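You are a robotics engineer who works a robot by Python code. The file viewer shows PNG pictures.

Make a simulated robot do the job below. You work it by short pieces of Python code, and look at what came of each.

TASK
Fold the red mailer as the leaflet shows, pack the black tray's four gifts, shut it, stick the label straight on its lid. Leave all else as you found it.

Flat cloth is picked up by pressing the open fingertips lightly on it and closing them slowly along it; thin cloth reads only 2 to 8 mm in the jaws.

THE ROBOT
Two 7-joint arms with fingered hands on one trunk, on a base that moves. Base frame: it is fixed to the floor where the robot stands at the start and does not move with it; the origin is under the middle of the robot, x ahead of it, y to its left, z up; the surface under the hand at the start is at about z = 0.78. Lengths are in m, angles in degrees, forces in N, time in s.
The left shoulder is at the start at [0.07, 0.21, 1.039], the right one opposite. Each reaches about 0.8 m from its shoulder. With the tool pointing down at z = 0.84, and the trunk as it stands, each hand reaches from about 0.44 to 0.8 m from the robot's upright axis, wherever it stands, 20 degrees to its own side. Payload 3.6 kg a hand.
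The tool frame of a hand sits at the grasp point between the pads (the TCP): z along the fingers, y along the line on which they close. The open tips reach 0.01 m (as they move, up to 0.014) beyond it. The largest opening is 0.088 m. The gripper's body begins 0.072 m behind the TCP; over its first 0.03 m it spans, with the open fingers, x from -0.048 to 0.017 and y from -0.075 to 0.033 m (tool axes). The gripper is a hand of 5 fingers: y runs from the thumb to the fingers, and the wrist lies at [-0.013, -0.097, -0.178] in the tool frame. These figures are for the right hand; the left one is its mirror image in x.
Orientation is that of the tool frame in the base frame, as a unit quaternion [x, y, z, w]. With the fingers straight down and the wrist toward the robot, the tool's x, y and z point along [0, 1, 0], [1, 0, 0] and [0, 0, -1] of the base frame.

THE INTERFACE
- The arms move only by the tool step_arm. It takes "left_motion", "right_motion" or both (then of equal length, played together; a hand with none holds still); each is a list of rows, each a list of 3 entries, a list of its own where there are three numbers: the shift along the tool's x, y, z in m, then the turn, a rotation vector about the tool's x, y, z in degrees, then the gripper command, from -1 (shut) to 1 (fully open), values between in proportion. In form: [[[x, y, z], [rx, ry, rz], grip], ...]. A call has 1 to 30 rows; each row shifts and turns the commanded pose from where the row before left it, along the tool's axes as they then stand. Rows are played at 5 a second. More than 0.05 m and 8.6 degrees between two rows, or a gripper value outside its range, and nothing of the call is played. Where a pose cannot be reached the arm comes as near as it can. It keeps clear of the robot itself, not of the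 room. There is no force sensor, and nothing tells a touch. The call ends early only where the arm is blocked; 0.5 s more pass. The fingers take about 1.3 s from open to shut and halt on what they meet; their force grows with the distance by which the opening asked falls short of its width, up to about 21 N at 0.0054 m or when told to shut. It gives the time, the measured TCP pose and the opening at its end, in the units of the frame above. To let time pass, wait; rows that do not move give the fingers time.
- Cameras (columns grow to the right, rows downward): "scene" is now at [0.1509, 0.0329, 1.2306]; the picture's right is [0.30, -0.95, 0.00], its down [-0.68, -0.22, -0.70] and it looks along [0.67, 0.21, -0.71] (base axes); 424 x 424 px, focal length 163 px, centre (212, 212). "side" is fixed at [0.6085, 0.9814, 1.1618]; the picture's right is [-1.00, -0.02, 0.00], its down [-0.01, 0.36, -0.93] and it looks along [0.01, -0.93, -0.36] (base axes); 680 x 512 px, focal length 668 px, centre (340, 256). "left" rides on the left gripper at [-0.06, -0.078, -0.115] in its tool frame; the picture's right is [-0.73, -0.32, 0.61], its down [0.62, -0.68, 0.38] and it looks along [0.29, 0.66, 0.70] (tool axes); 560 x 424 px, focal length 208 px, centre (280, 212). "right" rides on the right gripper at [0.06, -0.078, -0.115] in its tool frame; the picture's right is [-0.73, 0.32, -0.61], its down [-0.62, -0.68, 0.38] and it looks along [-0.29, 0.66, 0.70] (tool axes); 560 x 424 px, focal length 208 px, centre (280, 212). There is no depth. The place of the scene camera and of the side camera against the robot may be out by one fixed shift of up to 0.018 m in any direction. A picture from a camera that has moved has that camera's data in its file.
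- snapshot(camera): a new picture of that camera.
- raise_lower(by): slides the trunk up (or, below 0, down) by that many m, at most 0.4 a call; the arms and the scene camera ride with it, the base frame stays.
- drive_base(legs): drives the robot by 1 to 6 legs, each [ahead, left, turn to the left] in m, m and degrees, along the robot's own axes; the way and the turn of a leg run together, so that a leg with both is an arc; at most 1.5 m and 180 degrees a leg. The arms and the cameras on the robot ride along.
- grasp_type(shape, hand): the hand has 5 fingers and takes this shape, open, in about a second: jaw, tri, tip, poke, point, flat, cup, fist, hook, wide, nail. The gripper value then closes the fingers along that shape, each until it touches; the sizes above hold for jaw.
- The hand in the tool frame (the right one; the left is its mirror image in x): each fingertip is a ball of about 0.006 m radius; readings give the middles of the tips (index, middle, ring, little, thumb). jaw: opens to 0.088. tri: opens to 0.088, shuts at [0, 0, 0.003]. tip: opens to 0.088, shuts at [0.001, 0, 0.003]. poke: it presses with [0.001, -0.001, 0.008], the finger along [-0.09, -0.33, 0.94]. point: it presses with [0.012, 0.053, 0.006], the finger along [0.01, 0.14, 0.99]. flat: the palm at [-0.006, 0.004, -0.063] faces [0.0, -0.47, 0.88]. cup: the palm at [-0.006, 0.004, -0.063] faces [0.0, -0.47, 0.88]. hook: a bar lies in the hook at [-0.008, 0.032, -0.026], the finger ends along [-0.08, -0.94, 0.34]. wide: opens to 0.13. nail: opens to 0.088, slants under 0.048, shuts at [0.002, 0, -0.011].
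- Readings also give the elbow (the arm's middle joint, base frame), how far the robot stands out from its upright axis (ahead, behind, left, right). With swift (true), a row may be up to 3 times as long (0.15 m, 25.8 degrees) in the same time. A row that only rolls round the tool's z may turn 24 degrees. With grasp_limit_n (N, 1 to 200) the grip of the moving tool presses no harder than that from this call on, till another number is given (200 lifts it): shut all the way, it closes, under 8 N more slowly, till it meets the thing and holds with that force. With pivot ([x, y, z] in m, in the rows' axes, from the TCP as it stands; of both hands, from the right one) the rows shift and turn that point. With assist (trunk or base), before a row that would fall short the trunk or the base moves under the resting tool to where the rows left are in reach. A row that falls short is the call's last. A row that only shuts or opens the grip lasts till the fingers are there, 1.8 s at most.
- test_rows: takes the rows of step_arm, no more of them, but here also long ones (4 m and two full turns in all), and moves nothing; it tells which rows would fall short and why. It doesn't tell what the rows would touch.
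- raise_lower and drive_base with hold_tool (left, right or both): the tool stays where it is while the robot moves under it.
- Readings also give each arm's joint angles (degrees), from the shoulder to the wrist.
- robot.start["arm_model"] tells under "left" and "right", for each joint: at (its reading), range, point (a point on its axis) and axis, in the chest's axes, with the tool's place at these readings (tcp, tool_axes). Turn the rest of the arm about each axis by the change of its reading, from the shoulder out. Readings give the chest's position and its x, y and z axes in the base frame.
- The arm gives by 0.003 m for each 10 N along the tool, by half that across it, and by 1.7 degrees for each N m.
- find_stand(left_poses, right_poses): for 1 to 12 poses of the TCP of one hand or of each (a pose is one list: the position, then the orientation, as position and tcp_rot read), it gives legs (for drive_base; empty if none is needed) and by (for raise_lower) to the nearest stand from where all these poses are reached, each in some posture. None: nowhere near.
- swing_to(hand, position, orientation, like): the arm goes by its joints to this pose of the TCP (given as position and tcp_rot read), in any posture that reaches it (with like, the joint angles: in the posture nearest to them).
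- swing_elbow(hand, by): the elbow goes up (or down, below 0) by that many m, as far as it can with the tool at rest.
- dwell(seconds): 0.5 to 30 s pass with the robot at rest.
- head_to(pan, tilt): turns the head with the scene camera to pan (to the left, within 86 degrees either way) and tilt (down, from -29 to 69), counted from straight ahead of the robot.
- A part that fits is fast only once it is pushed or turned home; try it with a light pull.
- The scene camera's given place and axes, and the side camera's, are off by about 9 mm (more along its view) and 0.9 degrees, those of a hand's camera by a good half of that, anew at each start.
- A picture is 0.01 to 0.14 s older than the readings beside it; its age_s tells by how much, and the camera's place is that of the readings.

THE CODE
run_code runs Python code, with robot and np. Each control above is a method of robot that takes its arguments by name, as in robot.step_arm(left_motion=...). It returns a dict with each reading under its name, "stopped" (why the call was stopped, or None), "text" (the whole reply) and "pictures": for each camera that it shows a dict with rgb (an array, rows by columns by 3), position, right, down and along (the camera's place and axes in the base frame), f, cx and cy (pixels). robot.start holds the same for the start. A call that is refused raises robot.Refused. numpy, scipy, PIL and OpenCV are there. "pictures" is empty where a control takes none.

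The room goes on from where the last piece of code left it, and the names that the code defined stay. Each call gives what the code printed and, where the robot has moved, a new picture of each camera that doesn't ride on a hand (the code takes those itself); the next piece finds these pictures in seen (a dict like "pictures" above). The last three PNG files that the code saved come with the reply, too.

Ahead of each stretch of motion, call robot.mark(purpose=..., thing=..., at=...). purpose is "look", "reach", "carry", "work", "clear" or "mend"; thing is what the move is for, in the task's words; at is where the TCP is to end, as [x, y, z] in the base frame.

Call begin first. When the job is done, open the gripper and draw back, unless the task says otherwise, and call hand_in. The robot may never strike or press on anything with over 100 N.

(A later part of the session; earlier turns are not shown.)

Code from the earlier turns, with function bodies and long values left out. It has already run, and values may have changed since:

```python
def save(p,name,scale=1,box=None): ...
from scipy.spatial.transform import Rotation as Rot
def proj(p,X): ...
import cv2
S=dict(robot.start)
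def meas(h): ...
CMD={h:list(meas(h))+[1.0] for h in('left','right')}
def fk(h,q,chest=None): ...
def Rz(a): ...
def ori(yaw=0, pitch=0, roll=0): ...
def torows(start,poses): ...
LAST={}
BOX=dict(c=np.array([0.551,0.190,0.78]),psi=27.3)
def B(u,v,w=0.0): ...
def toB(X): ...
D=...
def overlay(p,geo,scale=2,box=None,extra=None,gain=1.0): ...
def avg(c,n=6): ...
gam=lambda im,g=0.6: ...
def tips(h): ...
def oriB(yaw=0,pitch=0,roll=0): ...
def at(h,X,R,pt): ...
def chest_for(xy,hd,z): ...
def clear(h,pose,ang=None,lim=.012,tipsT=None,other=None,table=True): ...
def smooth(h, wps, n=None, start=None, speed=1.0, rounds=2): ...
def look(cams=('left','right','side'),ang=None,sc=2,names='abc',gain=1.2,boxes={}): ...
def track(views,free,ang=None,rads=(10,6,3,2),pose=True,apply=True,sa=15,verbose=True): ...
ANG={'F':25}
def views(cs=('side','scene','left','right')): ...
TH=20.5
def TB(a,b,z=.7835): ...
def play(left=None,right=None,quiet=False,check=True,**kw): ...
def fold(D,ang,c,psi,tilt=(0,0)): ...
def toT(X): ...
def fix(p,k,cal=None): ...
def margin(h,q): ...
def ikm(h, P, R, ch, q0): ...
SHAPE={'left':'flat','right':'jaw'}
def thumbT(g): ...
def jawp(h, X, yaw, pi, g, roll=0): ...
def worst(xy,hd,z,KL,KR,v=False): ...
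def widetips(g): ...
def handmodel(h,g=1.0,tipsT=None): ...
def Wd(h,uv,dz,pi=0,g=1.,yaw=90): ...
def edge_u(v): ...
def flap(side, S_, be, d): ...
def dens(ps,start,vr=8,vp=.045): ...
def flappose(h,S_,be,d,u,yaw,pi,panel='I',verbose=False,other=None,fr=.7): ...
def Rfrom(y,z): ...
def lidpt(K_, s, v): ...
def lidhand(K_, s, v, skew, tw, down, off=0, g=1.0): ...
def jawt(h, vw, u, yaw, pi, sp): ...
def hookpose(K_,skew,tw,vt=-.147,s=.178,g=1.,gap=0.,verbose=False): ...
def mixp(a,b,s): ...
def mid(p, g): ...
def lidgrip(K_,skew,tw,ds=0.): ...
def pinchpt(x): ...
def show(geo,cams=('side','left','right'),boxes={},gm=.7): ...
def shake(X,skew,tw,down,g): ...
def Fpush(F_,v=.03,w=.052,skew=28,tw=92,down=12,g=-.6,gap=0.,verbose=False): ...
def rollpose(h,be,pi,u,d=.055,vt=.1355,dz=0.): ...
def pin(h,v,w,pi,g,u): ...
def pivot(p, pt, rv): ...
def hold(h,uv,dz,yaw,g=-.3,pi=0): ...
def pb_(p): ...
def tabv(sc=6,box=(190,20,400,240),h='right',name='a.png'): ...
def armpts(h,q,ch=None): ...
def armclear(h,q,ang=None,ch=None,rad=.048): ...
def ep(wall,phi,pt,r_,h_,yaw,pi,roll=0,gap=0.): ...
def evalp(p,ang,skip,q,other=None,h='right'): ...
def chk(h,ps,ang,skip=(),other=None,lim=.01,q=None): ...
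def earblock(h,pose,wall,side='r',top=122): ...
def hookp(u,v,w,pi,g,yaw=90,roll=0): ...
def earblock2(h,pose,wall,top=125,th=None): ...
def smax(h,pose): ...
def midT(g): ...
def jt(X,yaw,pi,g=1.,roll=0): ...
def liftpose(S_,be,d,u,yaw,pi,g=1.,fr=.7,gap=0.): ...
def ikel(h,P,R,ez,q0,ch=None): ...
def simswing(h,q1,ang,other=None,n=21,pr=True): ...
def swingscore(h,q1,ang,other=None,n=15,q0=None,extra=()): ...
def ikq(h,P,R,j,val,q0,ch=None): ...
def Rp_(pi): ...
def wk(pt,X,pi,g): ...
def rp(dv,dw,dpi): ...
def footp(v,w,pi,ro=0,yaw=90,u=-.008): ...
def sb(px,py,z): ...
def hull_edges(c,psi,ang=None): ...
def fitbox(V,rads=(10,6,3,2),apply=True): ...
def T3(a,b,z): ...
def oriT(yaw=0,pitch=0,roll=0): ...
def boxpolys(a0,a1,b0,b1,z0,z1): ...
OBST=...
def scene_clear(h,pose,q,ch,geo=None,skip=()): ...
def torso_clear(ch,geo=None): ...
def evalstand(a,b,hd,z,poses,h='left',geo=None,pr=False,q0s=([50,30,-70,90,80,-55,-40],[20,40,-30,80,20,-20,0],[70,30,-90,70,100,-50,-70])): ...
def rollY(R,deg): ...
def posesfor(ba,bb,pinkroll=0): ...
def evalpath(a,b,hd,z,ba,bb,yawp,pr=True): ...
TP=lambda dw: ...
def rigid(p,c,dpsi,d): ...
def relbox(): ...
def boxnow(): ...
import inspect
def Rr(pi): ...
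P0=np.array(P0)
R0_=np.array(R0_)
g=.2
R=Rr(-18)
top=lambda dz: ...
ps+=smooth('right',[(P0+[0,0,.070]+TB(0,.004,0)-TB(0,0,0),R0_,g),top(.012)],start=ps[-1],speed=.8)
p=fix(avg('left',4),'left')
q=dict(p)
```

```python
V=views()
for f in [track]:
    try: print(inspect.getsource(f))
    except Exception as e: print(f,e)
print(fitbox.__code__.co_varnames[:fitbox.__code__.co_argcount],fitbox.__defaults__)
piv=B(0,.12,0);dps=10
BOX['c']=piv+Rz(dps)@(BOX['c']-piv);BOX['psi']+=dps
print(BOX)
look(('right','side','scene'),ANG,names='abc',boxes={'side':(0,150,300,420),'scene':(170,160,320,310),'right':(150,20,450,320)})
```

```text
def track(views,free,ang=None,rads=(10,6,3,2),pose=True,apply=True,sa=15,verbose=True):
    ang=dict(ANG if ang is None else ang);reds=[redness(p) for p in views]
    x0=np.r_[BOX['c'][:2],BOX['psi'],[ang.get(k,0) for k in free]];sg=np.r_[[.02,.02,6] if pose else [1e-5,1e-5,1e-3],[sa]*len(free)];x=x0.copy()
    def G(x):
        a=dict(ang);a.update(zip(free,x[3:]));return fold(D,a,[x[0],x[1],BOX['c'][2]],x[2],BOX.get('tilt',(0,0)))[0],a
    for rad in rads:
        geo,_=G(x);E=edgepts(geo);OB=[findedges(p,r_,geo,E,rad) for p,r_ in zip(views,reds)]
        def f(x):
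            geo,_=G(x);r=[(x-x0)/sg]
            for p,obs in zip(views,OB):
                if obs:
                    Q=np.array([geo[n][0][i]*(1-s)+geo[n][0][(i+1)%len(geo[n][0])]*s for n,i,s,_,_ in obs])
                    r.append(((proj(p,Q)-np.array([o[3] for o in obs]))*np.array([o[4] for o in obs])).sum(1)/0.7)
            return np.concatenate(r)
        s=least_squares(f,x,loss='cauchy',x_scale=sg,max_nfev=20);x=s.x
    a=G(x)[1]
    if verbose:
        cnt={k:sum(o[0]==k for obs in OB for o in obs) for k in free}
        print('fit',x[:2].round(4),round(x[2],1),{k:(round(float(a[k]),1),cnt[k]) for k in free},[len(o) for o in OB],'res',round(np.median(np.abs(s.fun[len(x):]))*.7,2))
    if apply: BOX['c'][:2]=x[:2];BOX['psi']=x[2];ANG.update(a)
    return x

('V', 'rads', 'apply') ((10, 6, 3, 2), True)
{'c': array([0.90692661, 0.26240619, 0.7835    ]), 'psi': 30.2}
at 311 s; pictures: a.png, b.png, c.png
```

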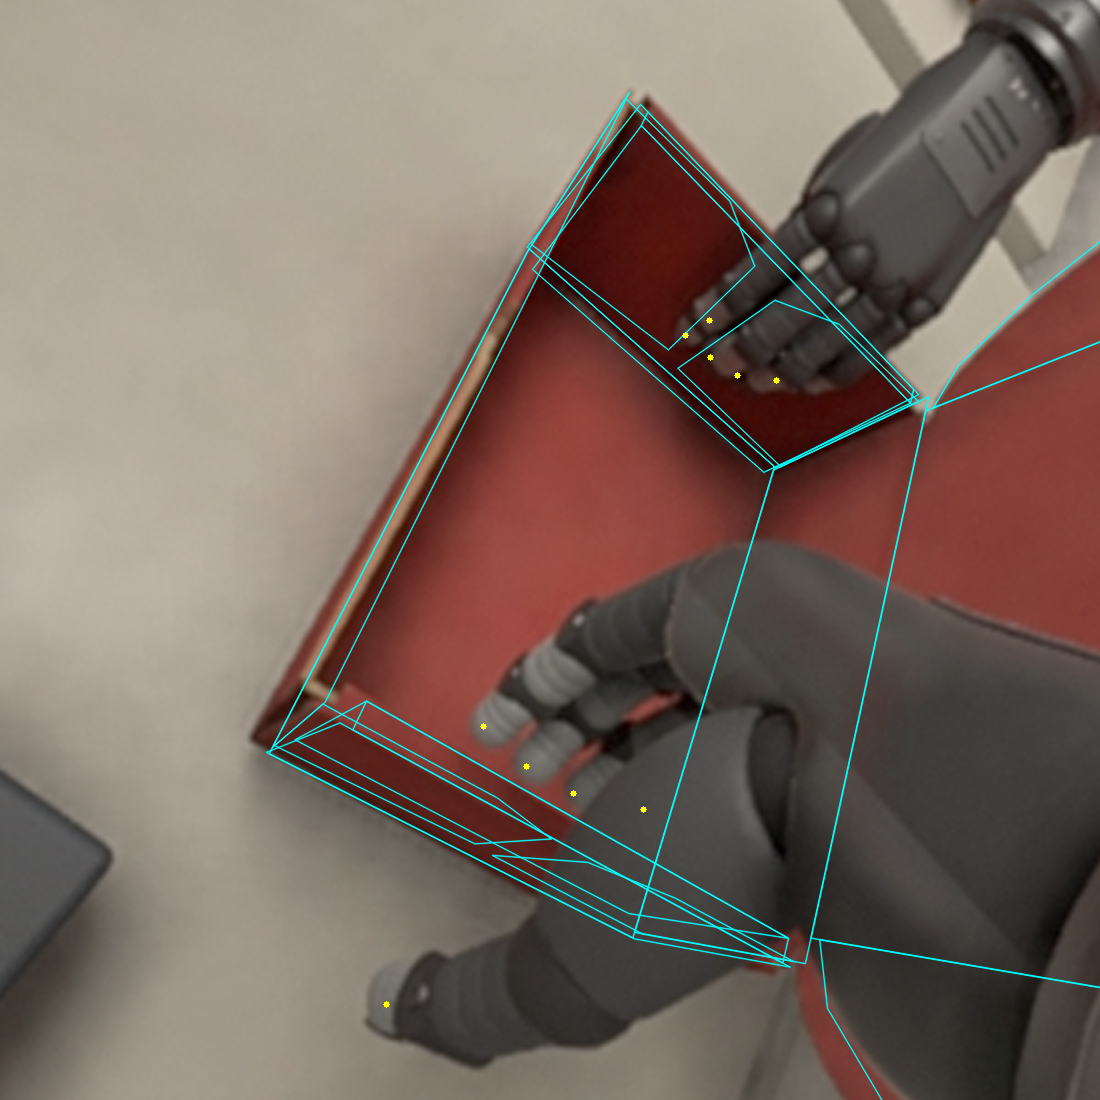

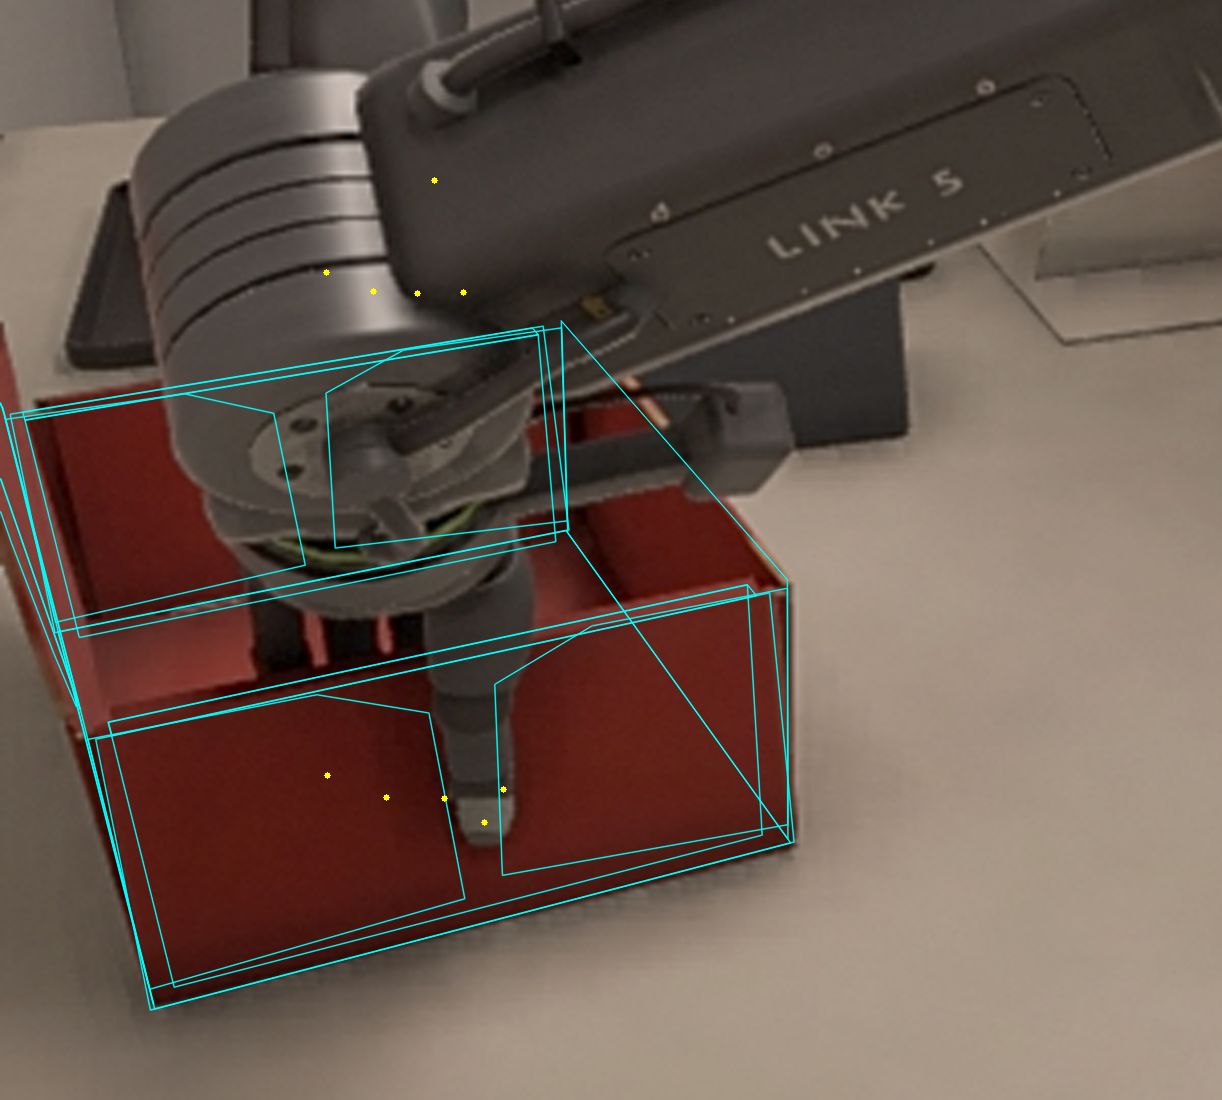

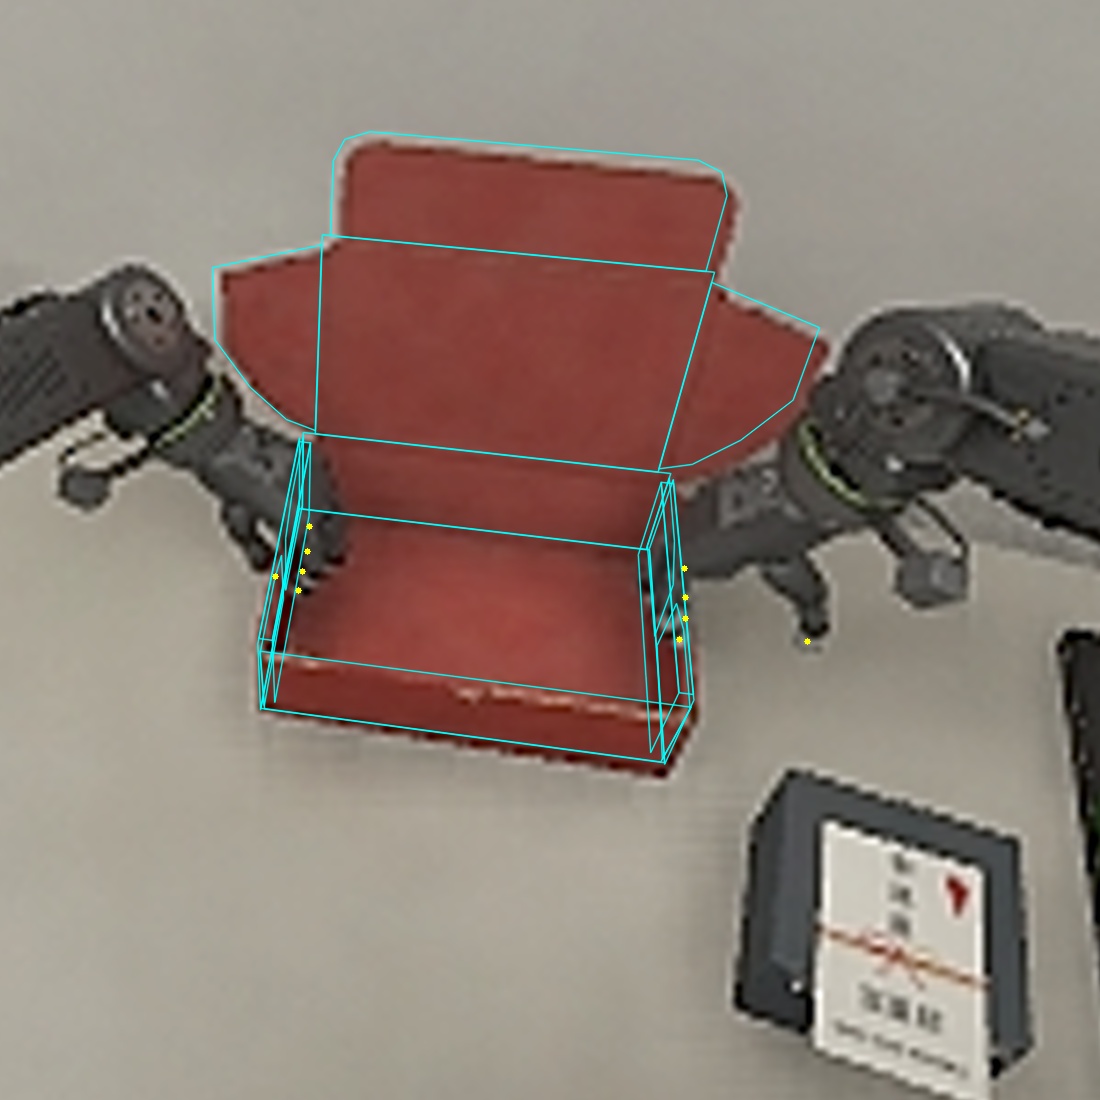

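```python
dps=-1.7
BOX['c']=piv+Rz(dps)@(BOX['c']-piv);BOX['psi']+=dps
V=views();print(fitbox(V,(6,3,2)));print(BOX,ANG)
look(('right','side'),ANG,names='ab',boxes={'side':(0,150,300,420),'scene':(170,160,320,310),'right':(150,20,450,320)})
SG1=fix(avg('scene',8),'scene');q=dict(SG1);q['rgb']=gam(SG1['rgb'],.75)
save(overlay(q,None,9,(300,235,424,360)),'c.png')
print(toB(tips('right')).round(4),toB(tips('left')).round(4))
```

```text
box [0.9043 0.2614] 28.7 {(0, 1): 7, (0, 2): 2, (0, 3): 1, (0, 6): 3, (1, 0): 6, (1, 2): 2, (1, 4): 6, (1, 5): 14, (1, 6): 5, (2, 6): 10, (3, 2): 6, (3, 4): 11, (3, 5): 13, (3, 7): 1} res 0.45
[ 0.90425334  0.26142006 28.73944682]
{'c': array([0.90425334, 0.26142006, 0.7835    ]), 'psi': np.float64(28.739446819157024)} {'F': 85, 'eFl': 90, 'eFr': 90, 'Sl': 90, 'Sr': 90, 'K': 88, 'lid': -4.2, 'eKl': 90, 'Rl': 90, 'Il': 90, 'Dr': 0, 'eKr': 90, 'Rr': 90, 'Ir': 90}
[[-0.0505 -0.1168  0.0956]
 [-0.0363 -0.1201  0.0965]
 [-0.0231 -0.1205  0.0991]
 [-0.0094 -0.1182  0.1086]
 [-0.0552 -0.1802  0.1174]] [[-0.0101  0.112   0.0304]
 [ 0.0046  0.1115  0.0316]
 [ 0.0187  0.1107  0.0351]
 [ 0.0318  0.1116  0.0456]
 [-0.0023  0.1288  0.0311]]
at 311 s; pictures: a.png, b.png, c.png
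```

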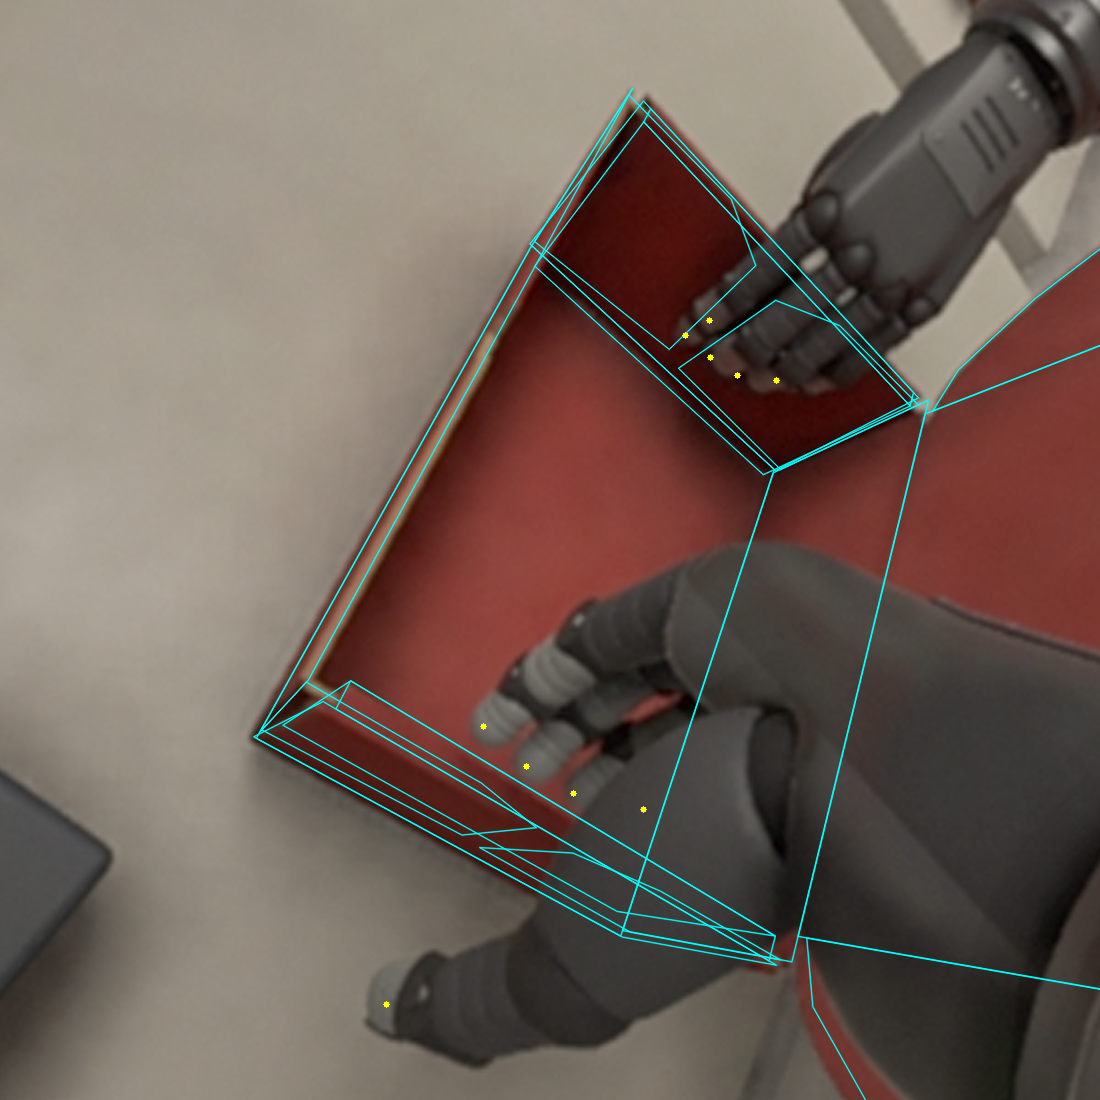

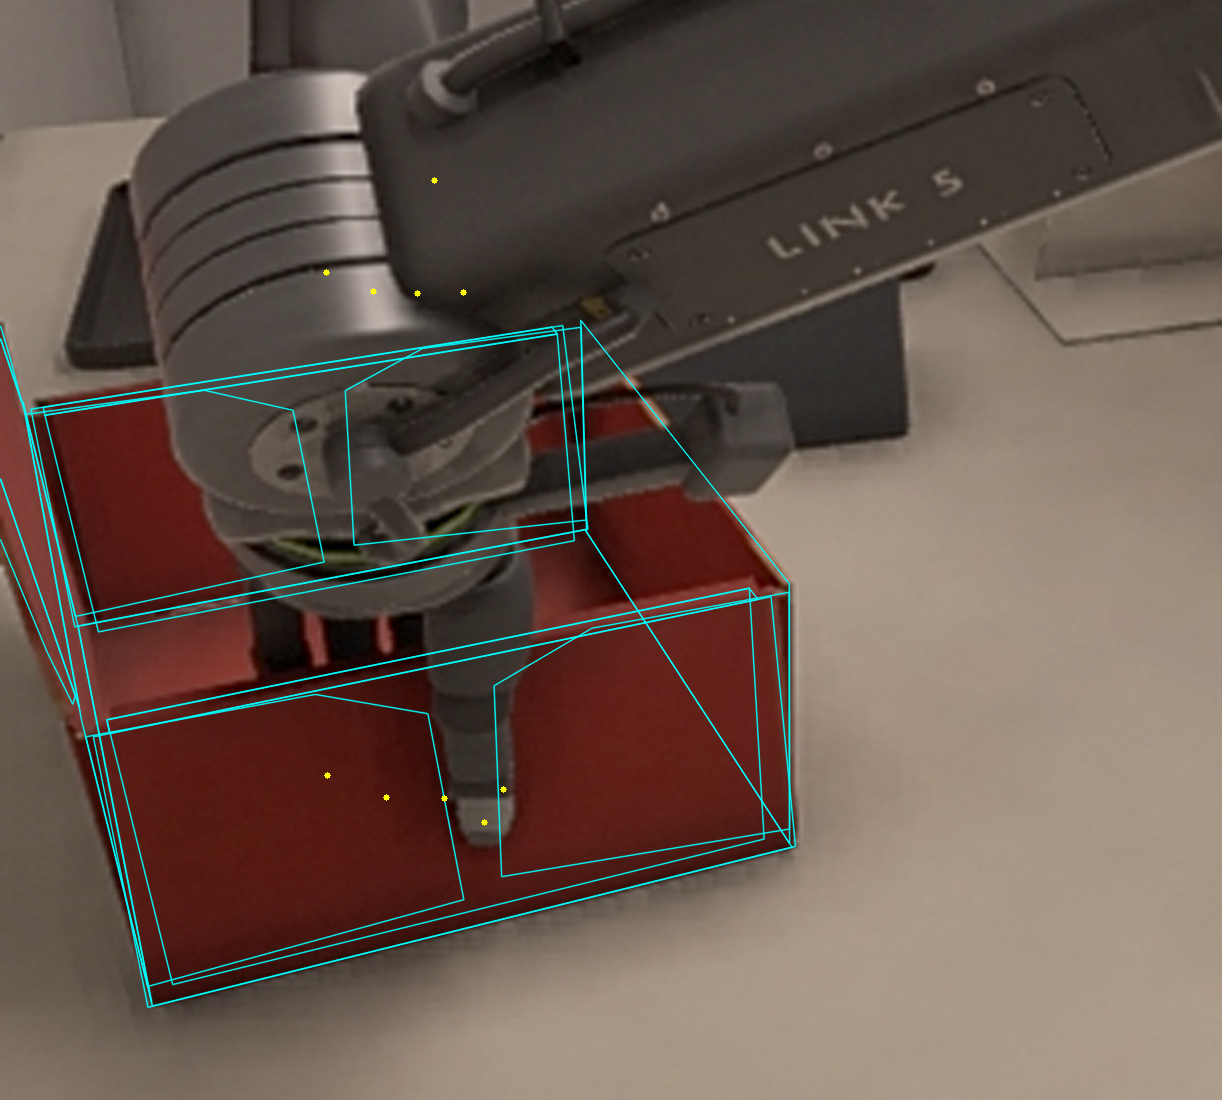

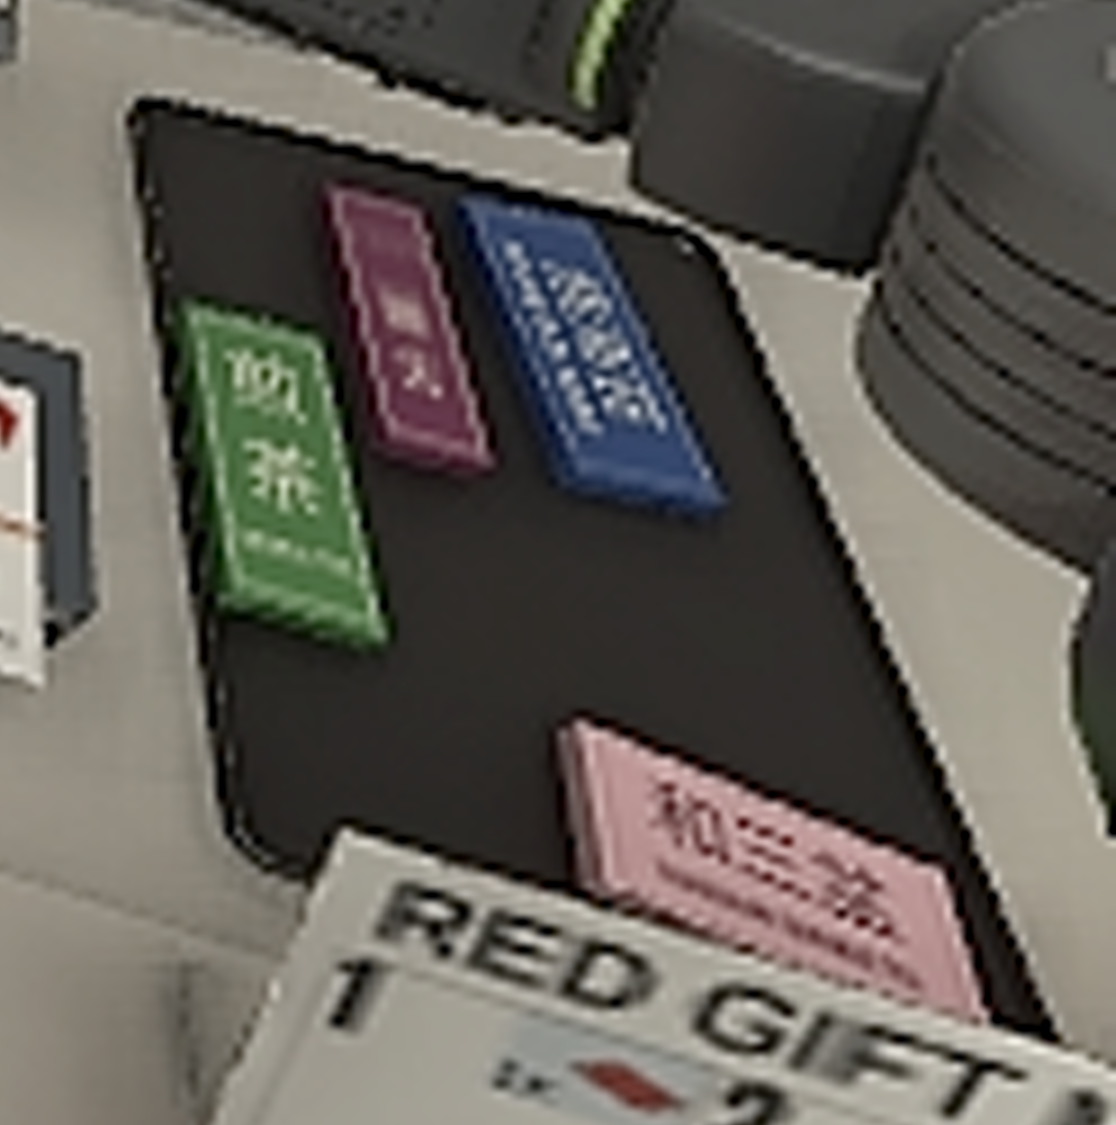

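```python
g=.2;R=oriB(90-3,-18)
top=lambda dz:(at('right',B(-.012,-.1215,.0775+.006+dz),R,midT(g)),R,g)
ps=smooth('right',[top(.008),top(0)],speed=.6)+[top(-.003),top(-.006)]
chk('right',ps,ANG,skip=('Rr','Ir','Sr','e'),other=tuple(CMD['left']))
robot.mark(purpose='work',thing='right double wall of the mailer',at=top(-.006)[0].tolist())
play(right=ps)
print(toB(tips('right')).round(4))
p=fix(avg('left',4),'left');q=dict(p);q['rgb']=gam(p['rgb'],.6)
save(overlay(q,None,6,(160,40,360,220)),'a.png')
look(('right',),ANG,names='b',boxes={'right':(150,20,450,320)})
```

```text
right pos [0.9568 0.1195 0.8782] err mm [-0.2  1.2  4.3] deg [ 0.7 -0.2  0.4] open 0.0523 q [  78.   17. -105.   52.  -69.   59.  113.]
[[-0.026  -0.1193  0.0819]
 [-0.0116 -0.122   0.0838]
 [ 0.002  -0.1192  0.0849]
 [ 0.0154 -0.1157  0.0945]
 [-0.0239 -0.1821  0.1022]]
at 312 s; pictures: scene, side, a.png, b.png
```

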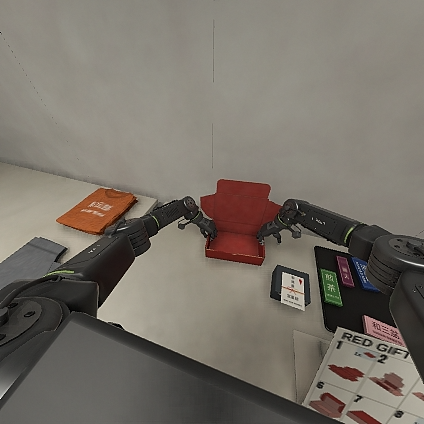

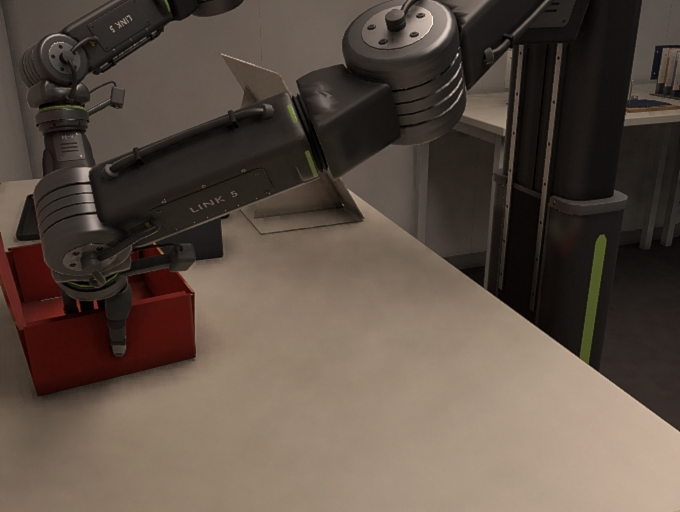

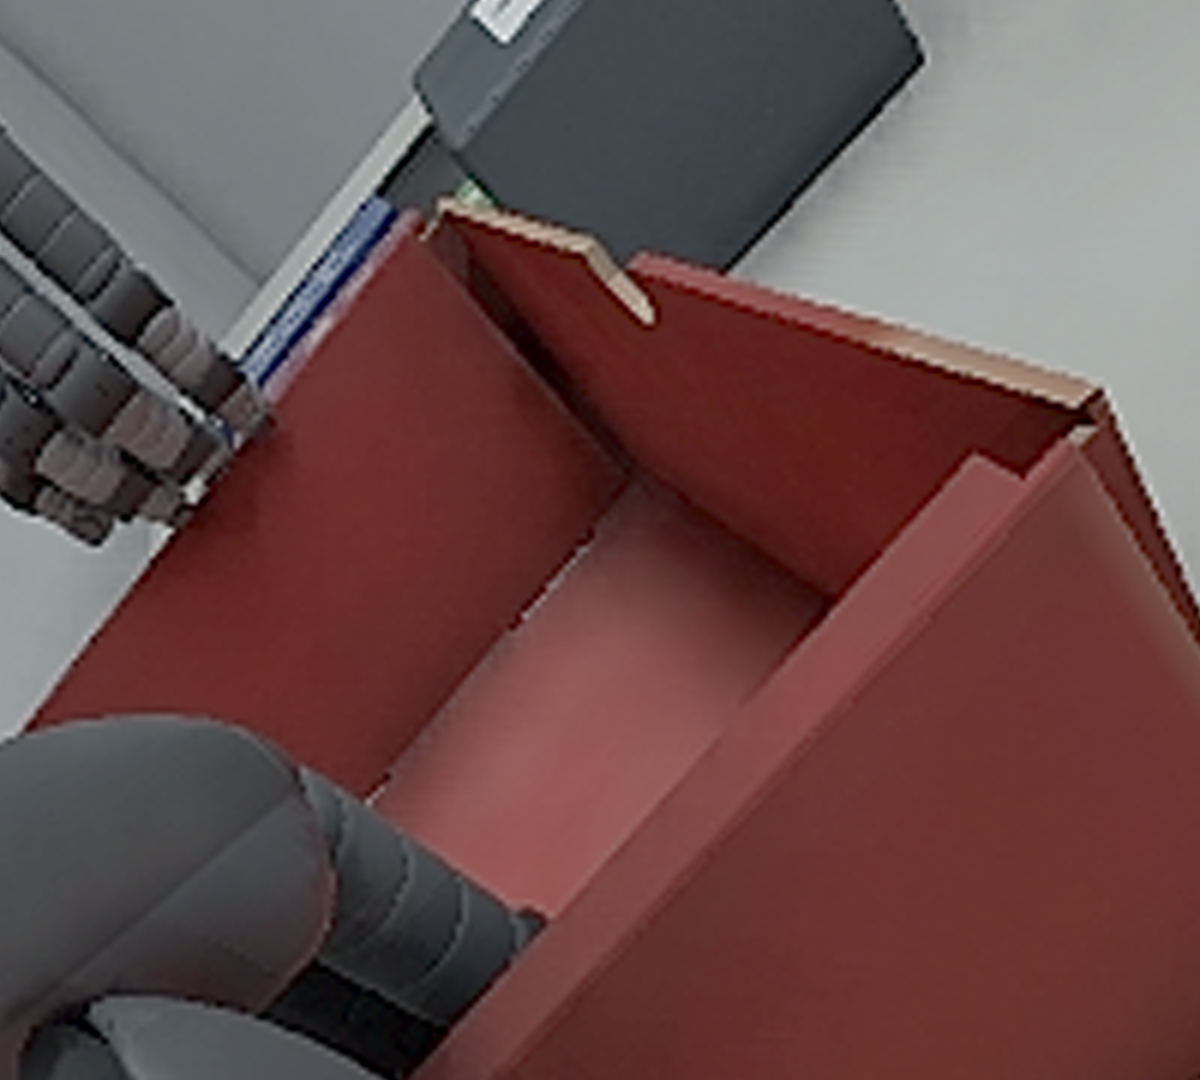

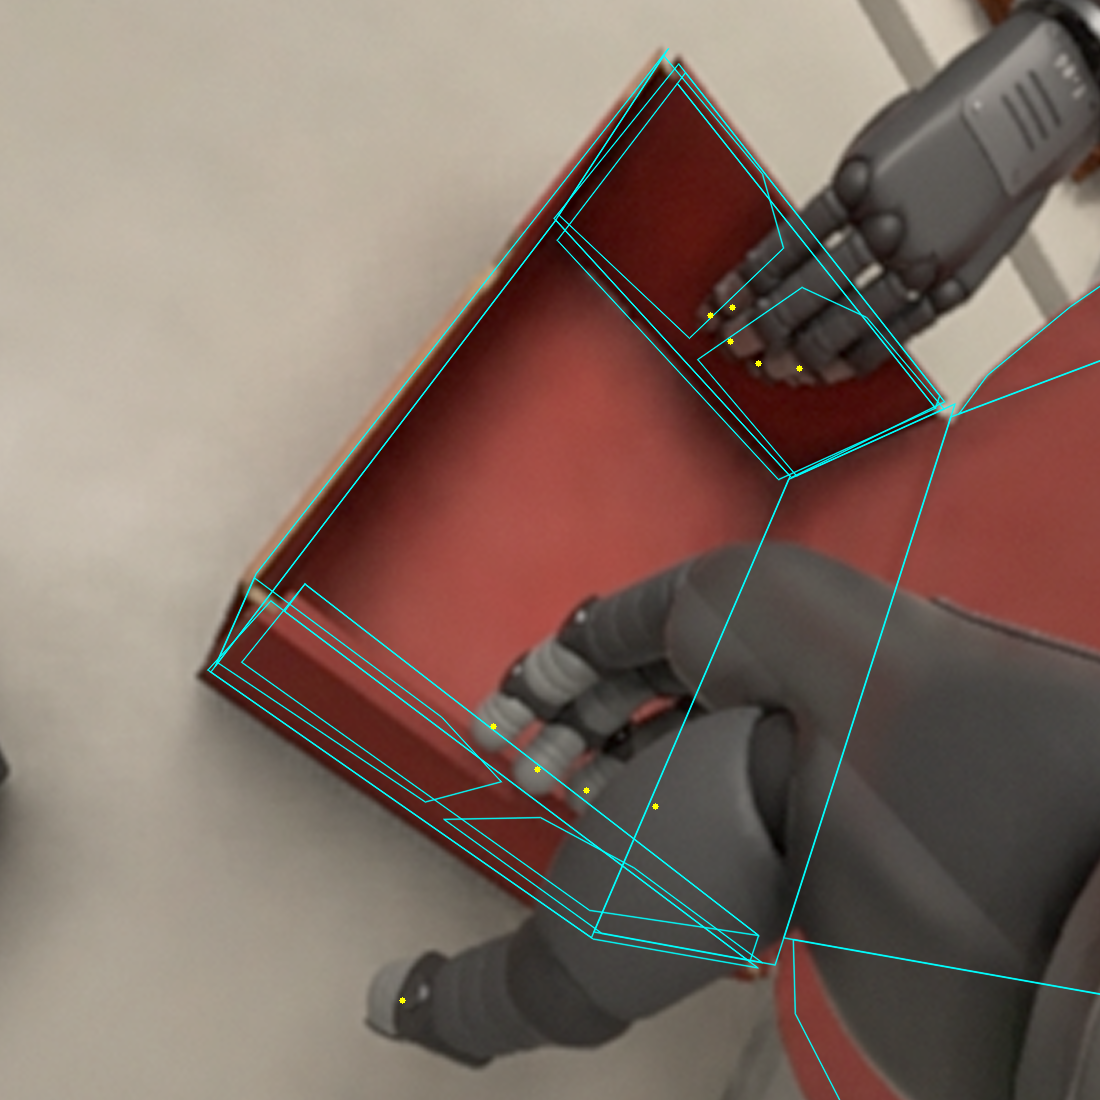

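```python
def orthoT(p,z,a0=.25,a1=.67,b0=-1.16,b1=-.82,res=.0004,grid=.02,g=.7):
    As=np.arange(a1,a0,-res);Bs=np.arange(b1,b0,-res);A_,B_=np.meshgrid(As,Bs,indexing='ij')
    P=np.stack([A_,B_,np.zeros_like(A_)],-1)@Rz(TH).T+T3(0,0,z)
    uv=proj(p,P).astype(np.float32);uv[(P-np.array(p['position']))@np.array(p['along'])<0.01]=-10
    im=np.ascontiguousarray(gam(cv2.remap(p['rgb'],uv[...,0]-0.5,uv[...,1]-0.5,cv2.INTER_CUBIC),g))
    for x in np.arange(np.ceil(a0/grid)*grid,a1,grid):
        r=int(round((a1-x)/res));cv2.putText(im,'%.2f'%x,(2,r+4),0,0.4,(0,255,255),1)
        for y in np.arange(np.ceil(b0/grid)*grid,b1,grid): cv2.circle(im,(int(round((b1-y)/res)),r),1,(0,255,255),-1)
    for y in np.arange(np.ceil(b0/grid)*grid,b1,grid): cv2.putText(im,'%.2f'%y,(int(round((b1-y)/res))-20,12),0,0.38,(0,255,255),1)
    return im
save(orthoT(SG1,.797),'a.png')
print(SG1['position'],toT(SG1['position']))
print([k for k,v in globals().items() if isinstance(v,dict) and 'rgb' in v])
print(list(LAST.keys()))
```

```text
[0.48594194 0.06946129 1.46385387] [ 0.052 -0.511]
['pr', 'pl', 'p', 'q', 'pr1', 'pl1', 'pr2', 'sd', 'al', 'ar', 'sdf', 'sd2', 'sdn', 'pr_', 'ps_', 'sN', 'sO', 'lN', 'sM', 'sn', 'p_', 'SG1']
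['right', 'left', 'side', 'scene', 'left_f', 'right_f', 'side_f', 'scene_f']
at 312 s; pictures: a.png
```

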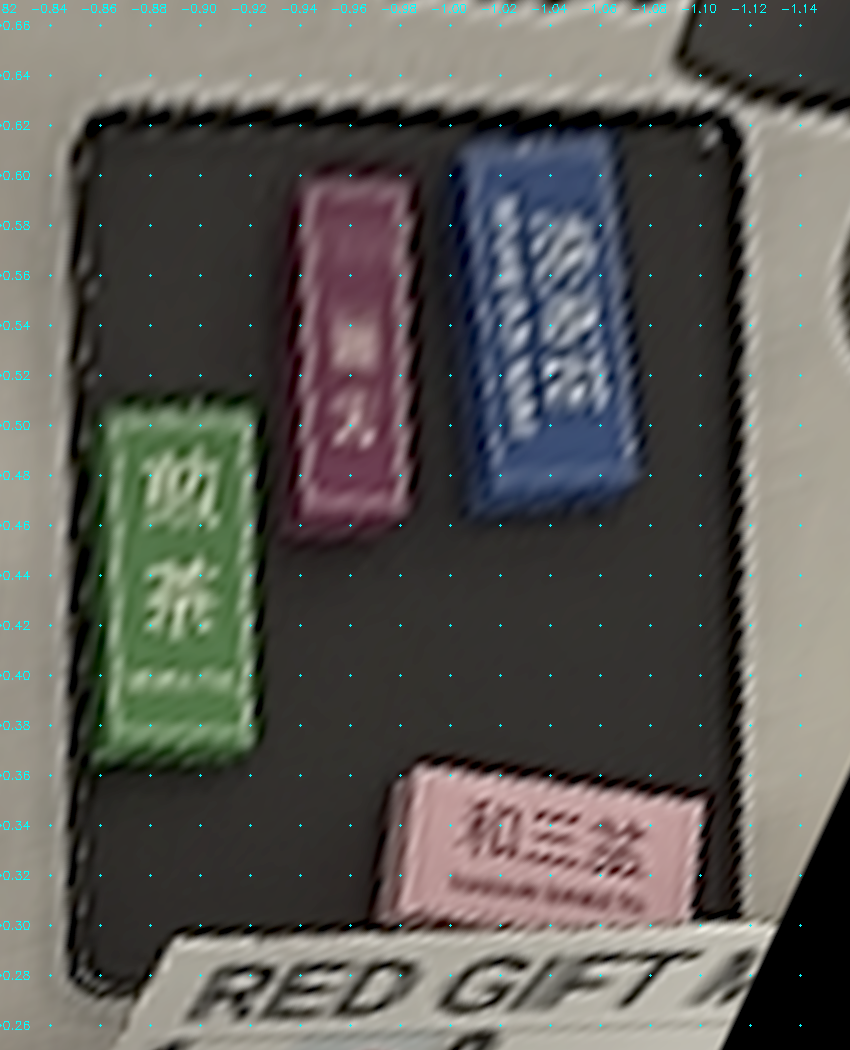

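```python
GF={'green':dict(c=[.441,-.8935],yaw=0,L=.138,W=.061,H=.016),'purple':dict(c=[.5325,-.9625],yaw=-.5,L=.139,W=.046,H=.016),
    'blue':dict(c=[.546,-1.040],yaw=5.8,L=.137,W=.060,H=.018),'pink':dict(c=[.327,-1.041],yaw=-97.3,L=.119,W=.065,H=.016)}
ZF=.7835
def pickp(k,roll=0,du=0,dz=0,g=.8):
    G=GF[k];R=rollY(oriT(G['yaw']-90,0),roll);return (T3(G['c'][0],G['c'][1],ZF+.0105+dz)+Rz(TH+G['yaw'])@[du,0,0],R,g)
def placep(v,w,roll=0,du=0,dz=0,g=.8,u=.004):
    return (B(u+du,v,w+.0105+dz),rollY(oriB(-90,0),roll),g)
geo=fold(D,ANG,BOX['c'],BOX['psi'])[0]
def allposes(r1,r2):
    return {'green':pickp('green',r1),'purple':pickp('purple',r1),'blue':pickp('blue',r1),'pink':pickp('pink',r2),
      'pL':placep(.045,0,r1),'pR':placep(-.05,0,r1),'pR2':placep(-.05,.018,r2),'oL':placep(.045,.11,r1,du=-.01)}
q0s=([50,30,-70,70,90,-55,-70],[70,25,-90,60,110,-55,-120])
import time;t0=time.time()
for st in [(-.025,-.80,-28,1.257),(-.02,-.80,-20,1.257),(-.02,-.84,-20,1.257),(0,-.84,-10,1.257)]:
    for r1 in (0,12):
        print(st,r1,evalstand(*st,allposes(r1,20),geo=geo,q0s=q0s).round(2),round(time.time()-t0))
evalstand(-.025,-.80,-28,1.257,allposes(10,20),geo=geo,pr=True,q0s=q0s)
```

```text
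(-0.025, -0.8, -28, 1.257) 0 [0.66 1.2  1.2  0.12 0.38 0.49 1.   0.92 1.09] 2
(-0.025, -0.8, -28, 1.257) 12 [0.6  1.2  1.2  0.12 0.38 1.04 1.   1.1  1.09] 5
(-0.02, -0.8, -20, 1.257) 0 [ 0.67  1.2  -3.68  0.11  0.38  0.49  1.    0.92  1.2 ] 7
(-0.02, -0.8, -20, 1.257) 12 [0.6  1.2  1.2  0.11 0.38 1.04 1.   1.05 1.2 ] 9
(-0.02, -0.84, -20, 1.257) 0 [0.67 1.2  1.2  0.12 0.37 0.49 1.   0.83 0.99] 11
(-0.02, -0.84, -20, 1.257) 12 [0.6  1.2  1.2  0.12 0.38 1.04 1.   0.76 0.99] 14
(0, -0.84, -10, 1.257) 0 [ 0.67  1.2  -3.18  0.11  0.37  0.49  1.    0.89  1.11] 16
(0, -0.84, -10, 1.257) 12 [0.6  1.2  0.97 0.11 0.38 1.04 1.   1.2  1.11] 19
green [ 27.  44. -61.  99.  48. -39. -19.] 0.0 clear 0.031
purple [ 44.  30. -66.  69.  67. -38. -38.] 0.0 clear 0.096
blue [ 50.  15. -68.  51.  63. -36. -31.] 0.0 clear 0.087
pink [  68.    7. -114.   59.  133.  -57. -136.] 0.0 clear 0.006
pL [ -27.   71.   -7.   62.  139.  -51. -121.] 0.0 clear 0.019
pR [ -12.   76.  -28.   77.  139.  -35. -109.] 0.0 clear 0.048
pR2 [ -37.   75.   -2.   87.  135.  -25. -113.] 0.0 clear 0.05
oL [  91.  106. -125.   83.  142.  -49. -111.] 0.0 clear 0.07
torso 0.054
at 312 s; pictures: none, as the robot has not moved
```

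```python
def detail(st,poses,h='left',q0s=q0s,geo=geo):
    ch=chest_for(T3(st[0],st[1],0)[:2],TH+st[2],st[3]);print('--',st,'torso',round(torso_clear(ch,geo),3),'mast',round(st[0]-.085*np.cos(np.radians(st[2]))+.1*abs(np.sin(np.radians(st[2]))),3))
    for k,p in poses.items():
        rs=[ikm(h,p[0],p[1],ch,np.array(q0,float)) for q0 in q0s];q,e=min(rs,key=lambda r:r[1]+np.abs(r[0]-np.array([55,25,-80,60,95,-50,-80])).sum()*.001)
        c=scene_clear(h,p,q,ch,geo,skip=('table',));print('  ',k,q.round(),round(e,1),{k:np.round(v,3).tolist() for k,v in c.items() if min(v)<.05})
SHAPE['left']='jaw'
for st in [(0,-.84,-10,1.257),(.02,-.84,-10,1.24),(.0,-.86,-15,1.257)]:
    P_=allposes(12,20);P_['pink30']=pickp('pink',30);P_['pink_up']=pickp('pink',20,dz=.1);detail(st,P_)
SHAPE['left']='wide'
```

```text
-- (0, -0.84, -10, 1.257) torso 0.055 mast -0.066
   green [ 40.  33. -77.  94.  51. -39. -25.] 0.0 {'block': [0.029, 0.03]}
   purple [ 50.  14. -77.  62.  71. -38. -46.] 0.0 {}
   blue [ 57.  -4. -87.  39.  78. -31. -41.] 0.0 {}
   pink [  65.  -10. -116.   50.  130.  -64. -140.] 0.0 {'leaf': [0.018, 0.086]}
   pL [  33.   66.  -67.   55.  139.  -52. -122.] 0.0 {'box': [0.001, 0.019]}
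   pR [  47.   66.  -86.   71.  138.  -37. -110.] 0.0 {'box': [0.001, 0.052]}
   pR2 [  45.   71.  -84.   80.  139.  -28. -115.] 0.0 {'box': [0.004, 0.05]}
   oL [  56.   84.  -86.   78.  139.  -51. -110.] 0.0 {'box': [0.044, 0.074]}
   pink30 [  62.   -4. -110.   55.  128.  -60. -148.] 0.0 {'leaf': [0.018, 0.085]}
   pink_up [  80.   -4. -115.   71.  135.  -61. -129.] 0.0 {'leaf': [0.047, 0.133]}
-- (0.02, -0.84, -10, 1.24) torso 0.03 mast -0.046
   green [ 30.  32. -64. 101.  45. -48. -28.] 0.0 {'block': [0.029, 0.03]}
   purple [ 51.  17. -79.  71.  65. -39. -36.] 0.0 {}
   blue [ 53.   1. -79.  53.  60. -37. -29.] 0.0 {}
   pink [  66.   -7. -113.   60.  125.  -61. -133.] 0.0 {'leaf': [0.018, 0.094]}
   pL [  28.   73.  -63.   65.  139.  -49. -120.] 0.0 {'box': [0.001, 0.019]}
   pR [  49.   71.  -90.   79.  138.  -34. -108.] 0.0 {'box': [0.001, 0.052]}
   pR2 [  48.   76.  -89.   88.  139.  -25. -113.] 0.0 {'box': [0.004, 0.05]}
   oL [  44.   89.  -73.   85.  138.  -50. -108.] 0.0 {'box': [0.044, 0.074]}
   pink30 [  62.   -0. -108.   65.  123.  -58. -140.] 0.0 {'leaf': [0.018, 0.093]}
   pink_up [  82.   -3. -113.   77.  133.  -60. -124.] 0.0 {'leaf': [0.047, 0.133]}
-- (0.0, -0.86, -15, 1.257) torso 0.04 mast -0.056
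   green [ 37.  42. -75. 100.  49. -37. -22.] 0.0 {'block': [0.029, 0.03]}
   purple [ 52.  25. -83.  71.  72. -33. -38.] 0.0 {}
   blue [ 48.   9. -71.  56.  59. -38. -34.] 0.0 {}
   pink [  67.    1. -116.   64.  129.  -58. -136.] 0.0 {'leaf': [0.018, 0.105]}
   pL [  16.   69.  -48.   52.  139.  -56. -126.] 0.0 {'box': [0.001, 0.019]}
   pR [  29.   72.  -67.   70.  139.  -40. -114.] 0.0 {'box': [0.001, 0.052]}
   pR2 [  16.   76.  -54.   79.  139.  -31. -119.] 0.0 {'box': [0.004, 0.05]}
   oL [  56.   90.  -92.   75.  149.  -51. -119.] 0.0 {'box': [0.044, 0.074]}
   pink30 [  61.    8. -106.   68.  122.  -57. -143.] 0.0 {'leaf': [0.018, 0.096]}
   pink_up [  81.    7. -115.   82.  132.  -57. -126.] 0.0 {'leaf': [0.047, 0.133]}
at 312 s; pictures: none, as the robot has not moved
```

```python
SHAPE['left']='jaw'
def keyposes(r1,r2,vL=.03,vR=-.055):
    return {'green':pickp('green',r1),'blue':pickp('blue',r1),'blueup':pickp('blue',r1,dz=.08),'pink':pickp('pink',r2),'oR':placep(vR,.095,r2,du=-.003),
      'oL':placep(vL,.095,r1,du=-.003),'pL':placep(vL,0,r1)}
qs0={'green':[40,33,-77,94,51,-39,-25],'blue':[55,0,-85,45,75,-33,-40],'blueup':[60,5,-85,55,75,-33,-40],'pink':[65,-8,-116,52,130,-62,-140],'oR':[55,70,-90,80,135,-35,-110],'oL':[55,72,-90,70,135,-50,-110],'pL':[40,62,-70,55,135,-50,-118]}
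def scoreS(st,P_,pr=False):
    ch=chest_for(T3(st[0],st[1],0)[:2],TH+st[2],st[3]);out=[]
    for k,p in P_.items():
        q,e=ikm('left',p[0],p[1],ch,np.array(qs0[k],float));m=min(margin('left',q).min(),(95-q[1]))-3*e;out.append(m)
        if pr: print('  ',k,q.round(),round(e,1),{k:np.round(v,3).tolist() for k,v in scene_clear('left',p,q,ch,geo,skip=('table',)).items() if min(v)<.04})
    return np.array(out),torso_clear(ch,geo)
res=[];t0=time.time()
for r1 in (5,15):
  P_=keyposes(r1,20)
  for a in (-.03,0,.02):
    for b in (-.78,-.82,-.86):
      for hd in (-15,-8,0):
        for z in (1.257,1.30):
            m,t=scoreS((a,b,hd,z),P_);res.append((m.min(),m[[0,1,2,4,5,6]].min(),t,r1,a,b,hd,z,m.round()))
print(time.time()-t0)
for r in sorted(res,key=lambda r:-r[0])[:12]: print(np.round(r[:8],3),r[8])
print()
for r in sorted(res,key=lambda r:-r[1])[:8]: print(np.round(r[:8],3),r[8])
SHAPE['left']='wide'
```

```text
82.02283072471619
[ 16.863  17.038   0.082  15.     -0.03   -0.86  -15.      1.3  ] [52. 21. 34. 17. 17. 19. 21.]
[14.003 15.784  0.057  5.     0.    -0.86  -8.     1.257] [39. 16. 26. 14. 17. 21. 19.]
[14.003 15.835  0.057 15.     0.    -0.86  -8.     1.257] [43. 22. 29. 14. 17. 16. 25.]
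[13.708 13.708  0.04   5.     0.02  -0.86  -8.     1.257] [40. 21. 29. 16. 14. 17. 22.]
[ 13.1    13.1     0.059   5.      0.     -0.86  -15.      1.3  ] [48. 23. 35. 20. 13. 18. 15.]
[ 13.1    13.1     0.059  15.      0.     -0.86  -15.      1.3  ] [50. 28. 37. 20. 13. 16. 25.]
[12.409 12.409  0.04  15.     0.02  -0.86  -8.     1.257] [42. 25. 31. 16. 14. 12. 25.]
[11.912 18.067  0.061 15.     0.02  -0.86  -8.     1.3  ] [48. 19. 28. 12. 18. 18. 25.]
[ 11.486  11.486   0.063   5.     -0.03   -0.86  -15.      1.257] [42. 24. 34. 21. 11. 17. 14.]
[ 11.486  11.486   0.063  15.     -0.03   -0.86  -15.      1.257] [46. 30. 37. 21. 11. 13. 25.]
[ 11.295  11.295   0.078  15.     -0.03   -0.82  -15.      1.257] [44. 19. 29. 12. 13. 11. 25.]
[ 11.166  11.166   0.055   5.      0.02   -0.82  -15.      1.3  ] [46. 14. 29. 13. 11. 13. 25.]

[11.912 18.067  0.061 15.     0.02  -0.86  -8.     1.3  ] [48. 19. 28. 12. 18. 18. 25.]
[ 16.863  17.038   0.082  15.     -0.03   -0.86  -15.      1.3  ] [52. 21. 34. 17. 17. 19. 21.]
[14.003 15.835  0.057 15.     0.    -0.86  -8.     1.257] [43. 22. 29. 14. 17. 16. 25.]
[14.003 15.784  0.057  5.     0.    -0.86  -8.     1.257] [39. 16. 26. 14. 17. 21. 19.]
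[10.42  13.966  0.084 15.    -0.03  -0.86  -8.     1.257] [45. 14. 25. 10. 22. 21. 25.]
[ 10.247  13.744   0.072  15.      0.     -0.82  -15.      1.3  ] [48. 17. 29. 10. 14. 14. 25.]
[13.708 13.708  0.04   5.     0.02  -0.86  -8.     1.257] [40. 21. 29. 16. 14. 17. 22.]
[ 13.1    13.1     0.059   5.      0.     -0.86  -15.      1.3  ] [48. 23. 35. 20. 13. 18. 15.]
at 312 s; pictures: none, as the robot has not moved
```

```python
STG=(0.0,-.86,-9.)
def rob(x,y,z,st=None):
    X,Y,H=S['robot x, y, heading'] if st is None else (*T3(st[0],st[1],0)[:2],TH+st[2]);return np.array([X,Y,0])+Rz(H)@np.array([x,y,z])
def torob(P,st=None):
    X,Y,H=S['robot x, y, heading'] if st is None else (*T3(st[0],st[1],0)[:2],TH+st[2]);return (np.array(P)-[X,Y,0])@Rz(H)
def before(p,st):
    # the pose to take now that becomes p once the robot stands at st
    H=S['robot x, y, heading'][2];return (rob(*torob(p[0],st)),Rz(H-TH-st[2])@p[1],p[2])
def gw(o): return o/.1296*2-1     # grip value of the wide shape for an opening o
H0=S['robot x, y, heading'][2]
PL,RL,_=CMD['left'];PR,RR,_=CMD['right'];PL=np.array(PL);PR=np.array(PR)
pre=before(pickp('green',10,dz=.14,g=gw(.078)),STG);print(toT(pre[0]),pre[0],toB(pre[0]))
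L=[(PL,RL,gw(.045))];L+=smooth('left',[(PL+[0,0,.095],RL,gw(.05)),pre],start=L[-1],n=16)
Rpk=Rz(H0)@ori(25,40)
R_=[tuple(CMD['right'])];R_+=smooth('right',[(PR+[0,0,.07]+Rz(H0)@[-.02,-.01,0],RR,.2),(rob(.53,-.27,1.19),Rpk,.4)],start=R_[-1],n=16)
print(len(L),len(R_))
ql=chk('left',L,ANG,other=R_);qr=chk('right',R_,ANG,other=L);print(ql.round(),qr.round(),fk('right',qr)[2][3],fk('left',ql)[2][3])
t=robot.test_rows(left_motion=torows(CMD['left'],L),right_motion=torows(CMD['right'],R_));print(t['text'])
```

```text
[ 0.359 -0.497] [0.76802066 0.19036668 0.934     ] [-0.15361531  0.0032037   0.1505    ]
17 17
  l 0 [-0.004  0.122  0.034] [  65.   25.  -99.   38.  139.  -59. -102.] 0.0 ['ARM~Dl 28']
  l 1 [-0.004  0.122  0.051] [  68.   28. -101.   43.  139.  -58.  -99.] 0.0 ['ARM~Dl 30']
  r 0 [-0.023 -0.151  0.09 ] [  80.   14. -113.   49.  -60.   56.  110.] 0.0 ['eFr~it -1', 'Sr~mt -2', 'Rr~mt -7', 'Ir~mt -3']
  r 12 [-0.087 -0.268  0.337] [ 116.   72. -124.  115.  -86.   18.  172.] 0.1 []
  r 13 [-0.091 -0.279  0.355] [ 137.   71. -147.  117.  -81.    8.  172.] 2.8 []
  r 14 [-0.096 -0.29   0.372] [ 140.   76. -147.  118.  -80.    8.  172.] 7.1 []
  r 15 [-0.1   -0.301  0.389] [ 142.   81. -147.  118.  -79.    8.  172.] 11.5 []
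  r 16 [-0.104 -0.312  0.406] [ 145.   85. -147.  119.  -78.    8.  172.] 16.2 []
[  88.   39. -116.  114.   63.  -29.    4.] [ 145.   85. -147.  119.  -78.    8.  172.] [ 0.66749933 -0.44151688  1.27773141] [0.53694905 0.47075525 1.23609101]
every row is in reach
left fingertips at the last pose, as now bent (base frame): [[0.77, 0.179, 0.93], [0.78, 0.186, 0.933], [0.792, 0.194, 0.939], [0.799, 0.201, 0.951], [0.764, 0.195, 0.932]]
right fingertips at the last pose, as now bent (base frame): [[0.977, -0.04, 1.208], [0.985, -0.051, 1.208], [0.996, -0.06, 1.211], [1.002, -0.072, 1.22], [0.946, -0.079, 1.166]]
at 312 s; pictures: scene, side
```

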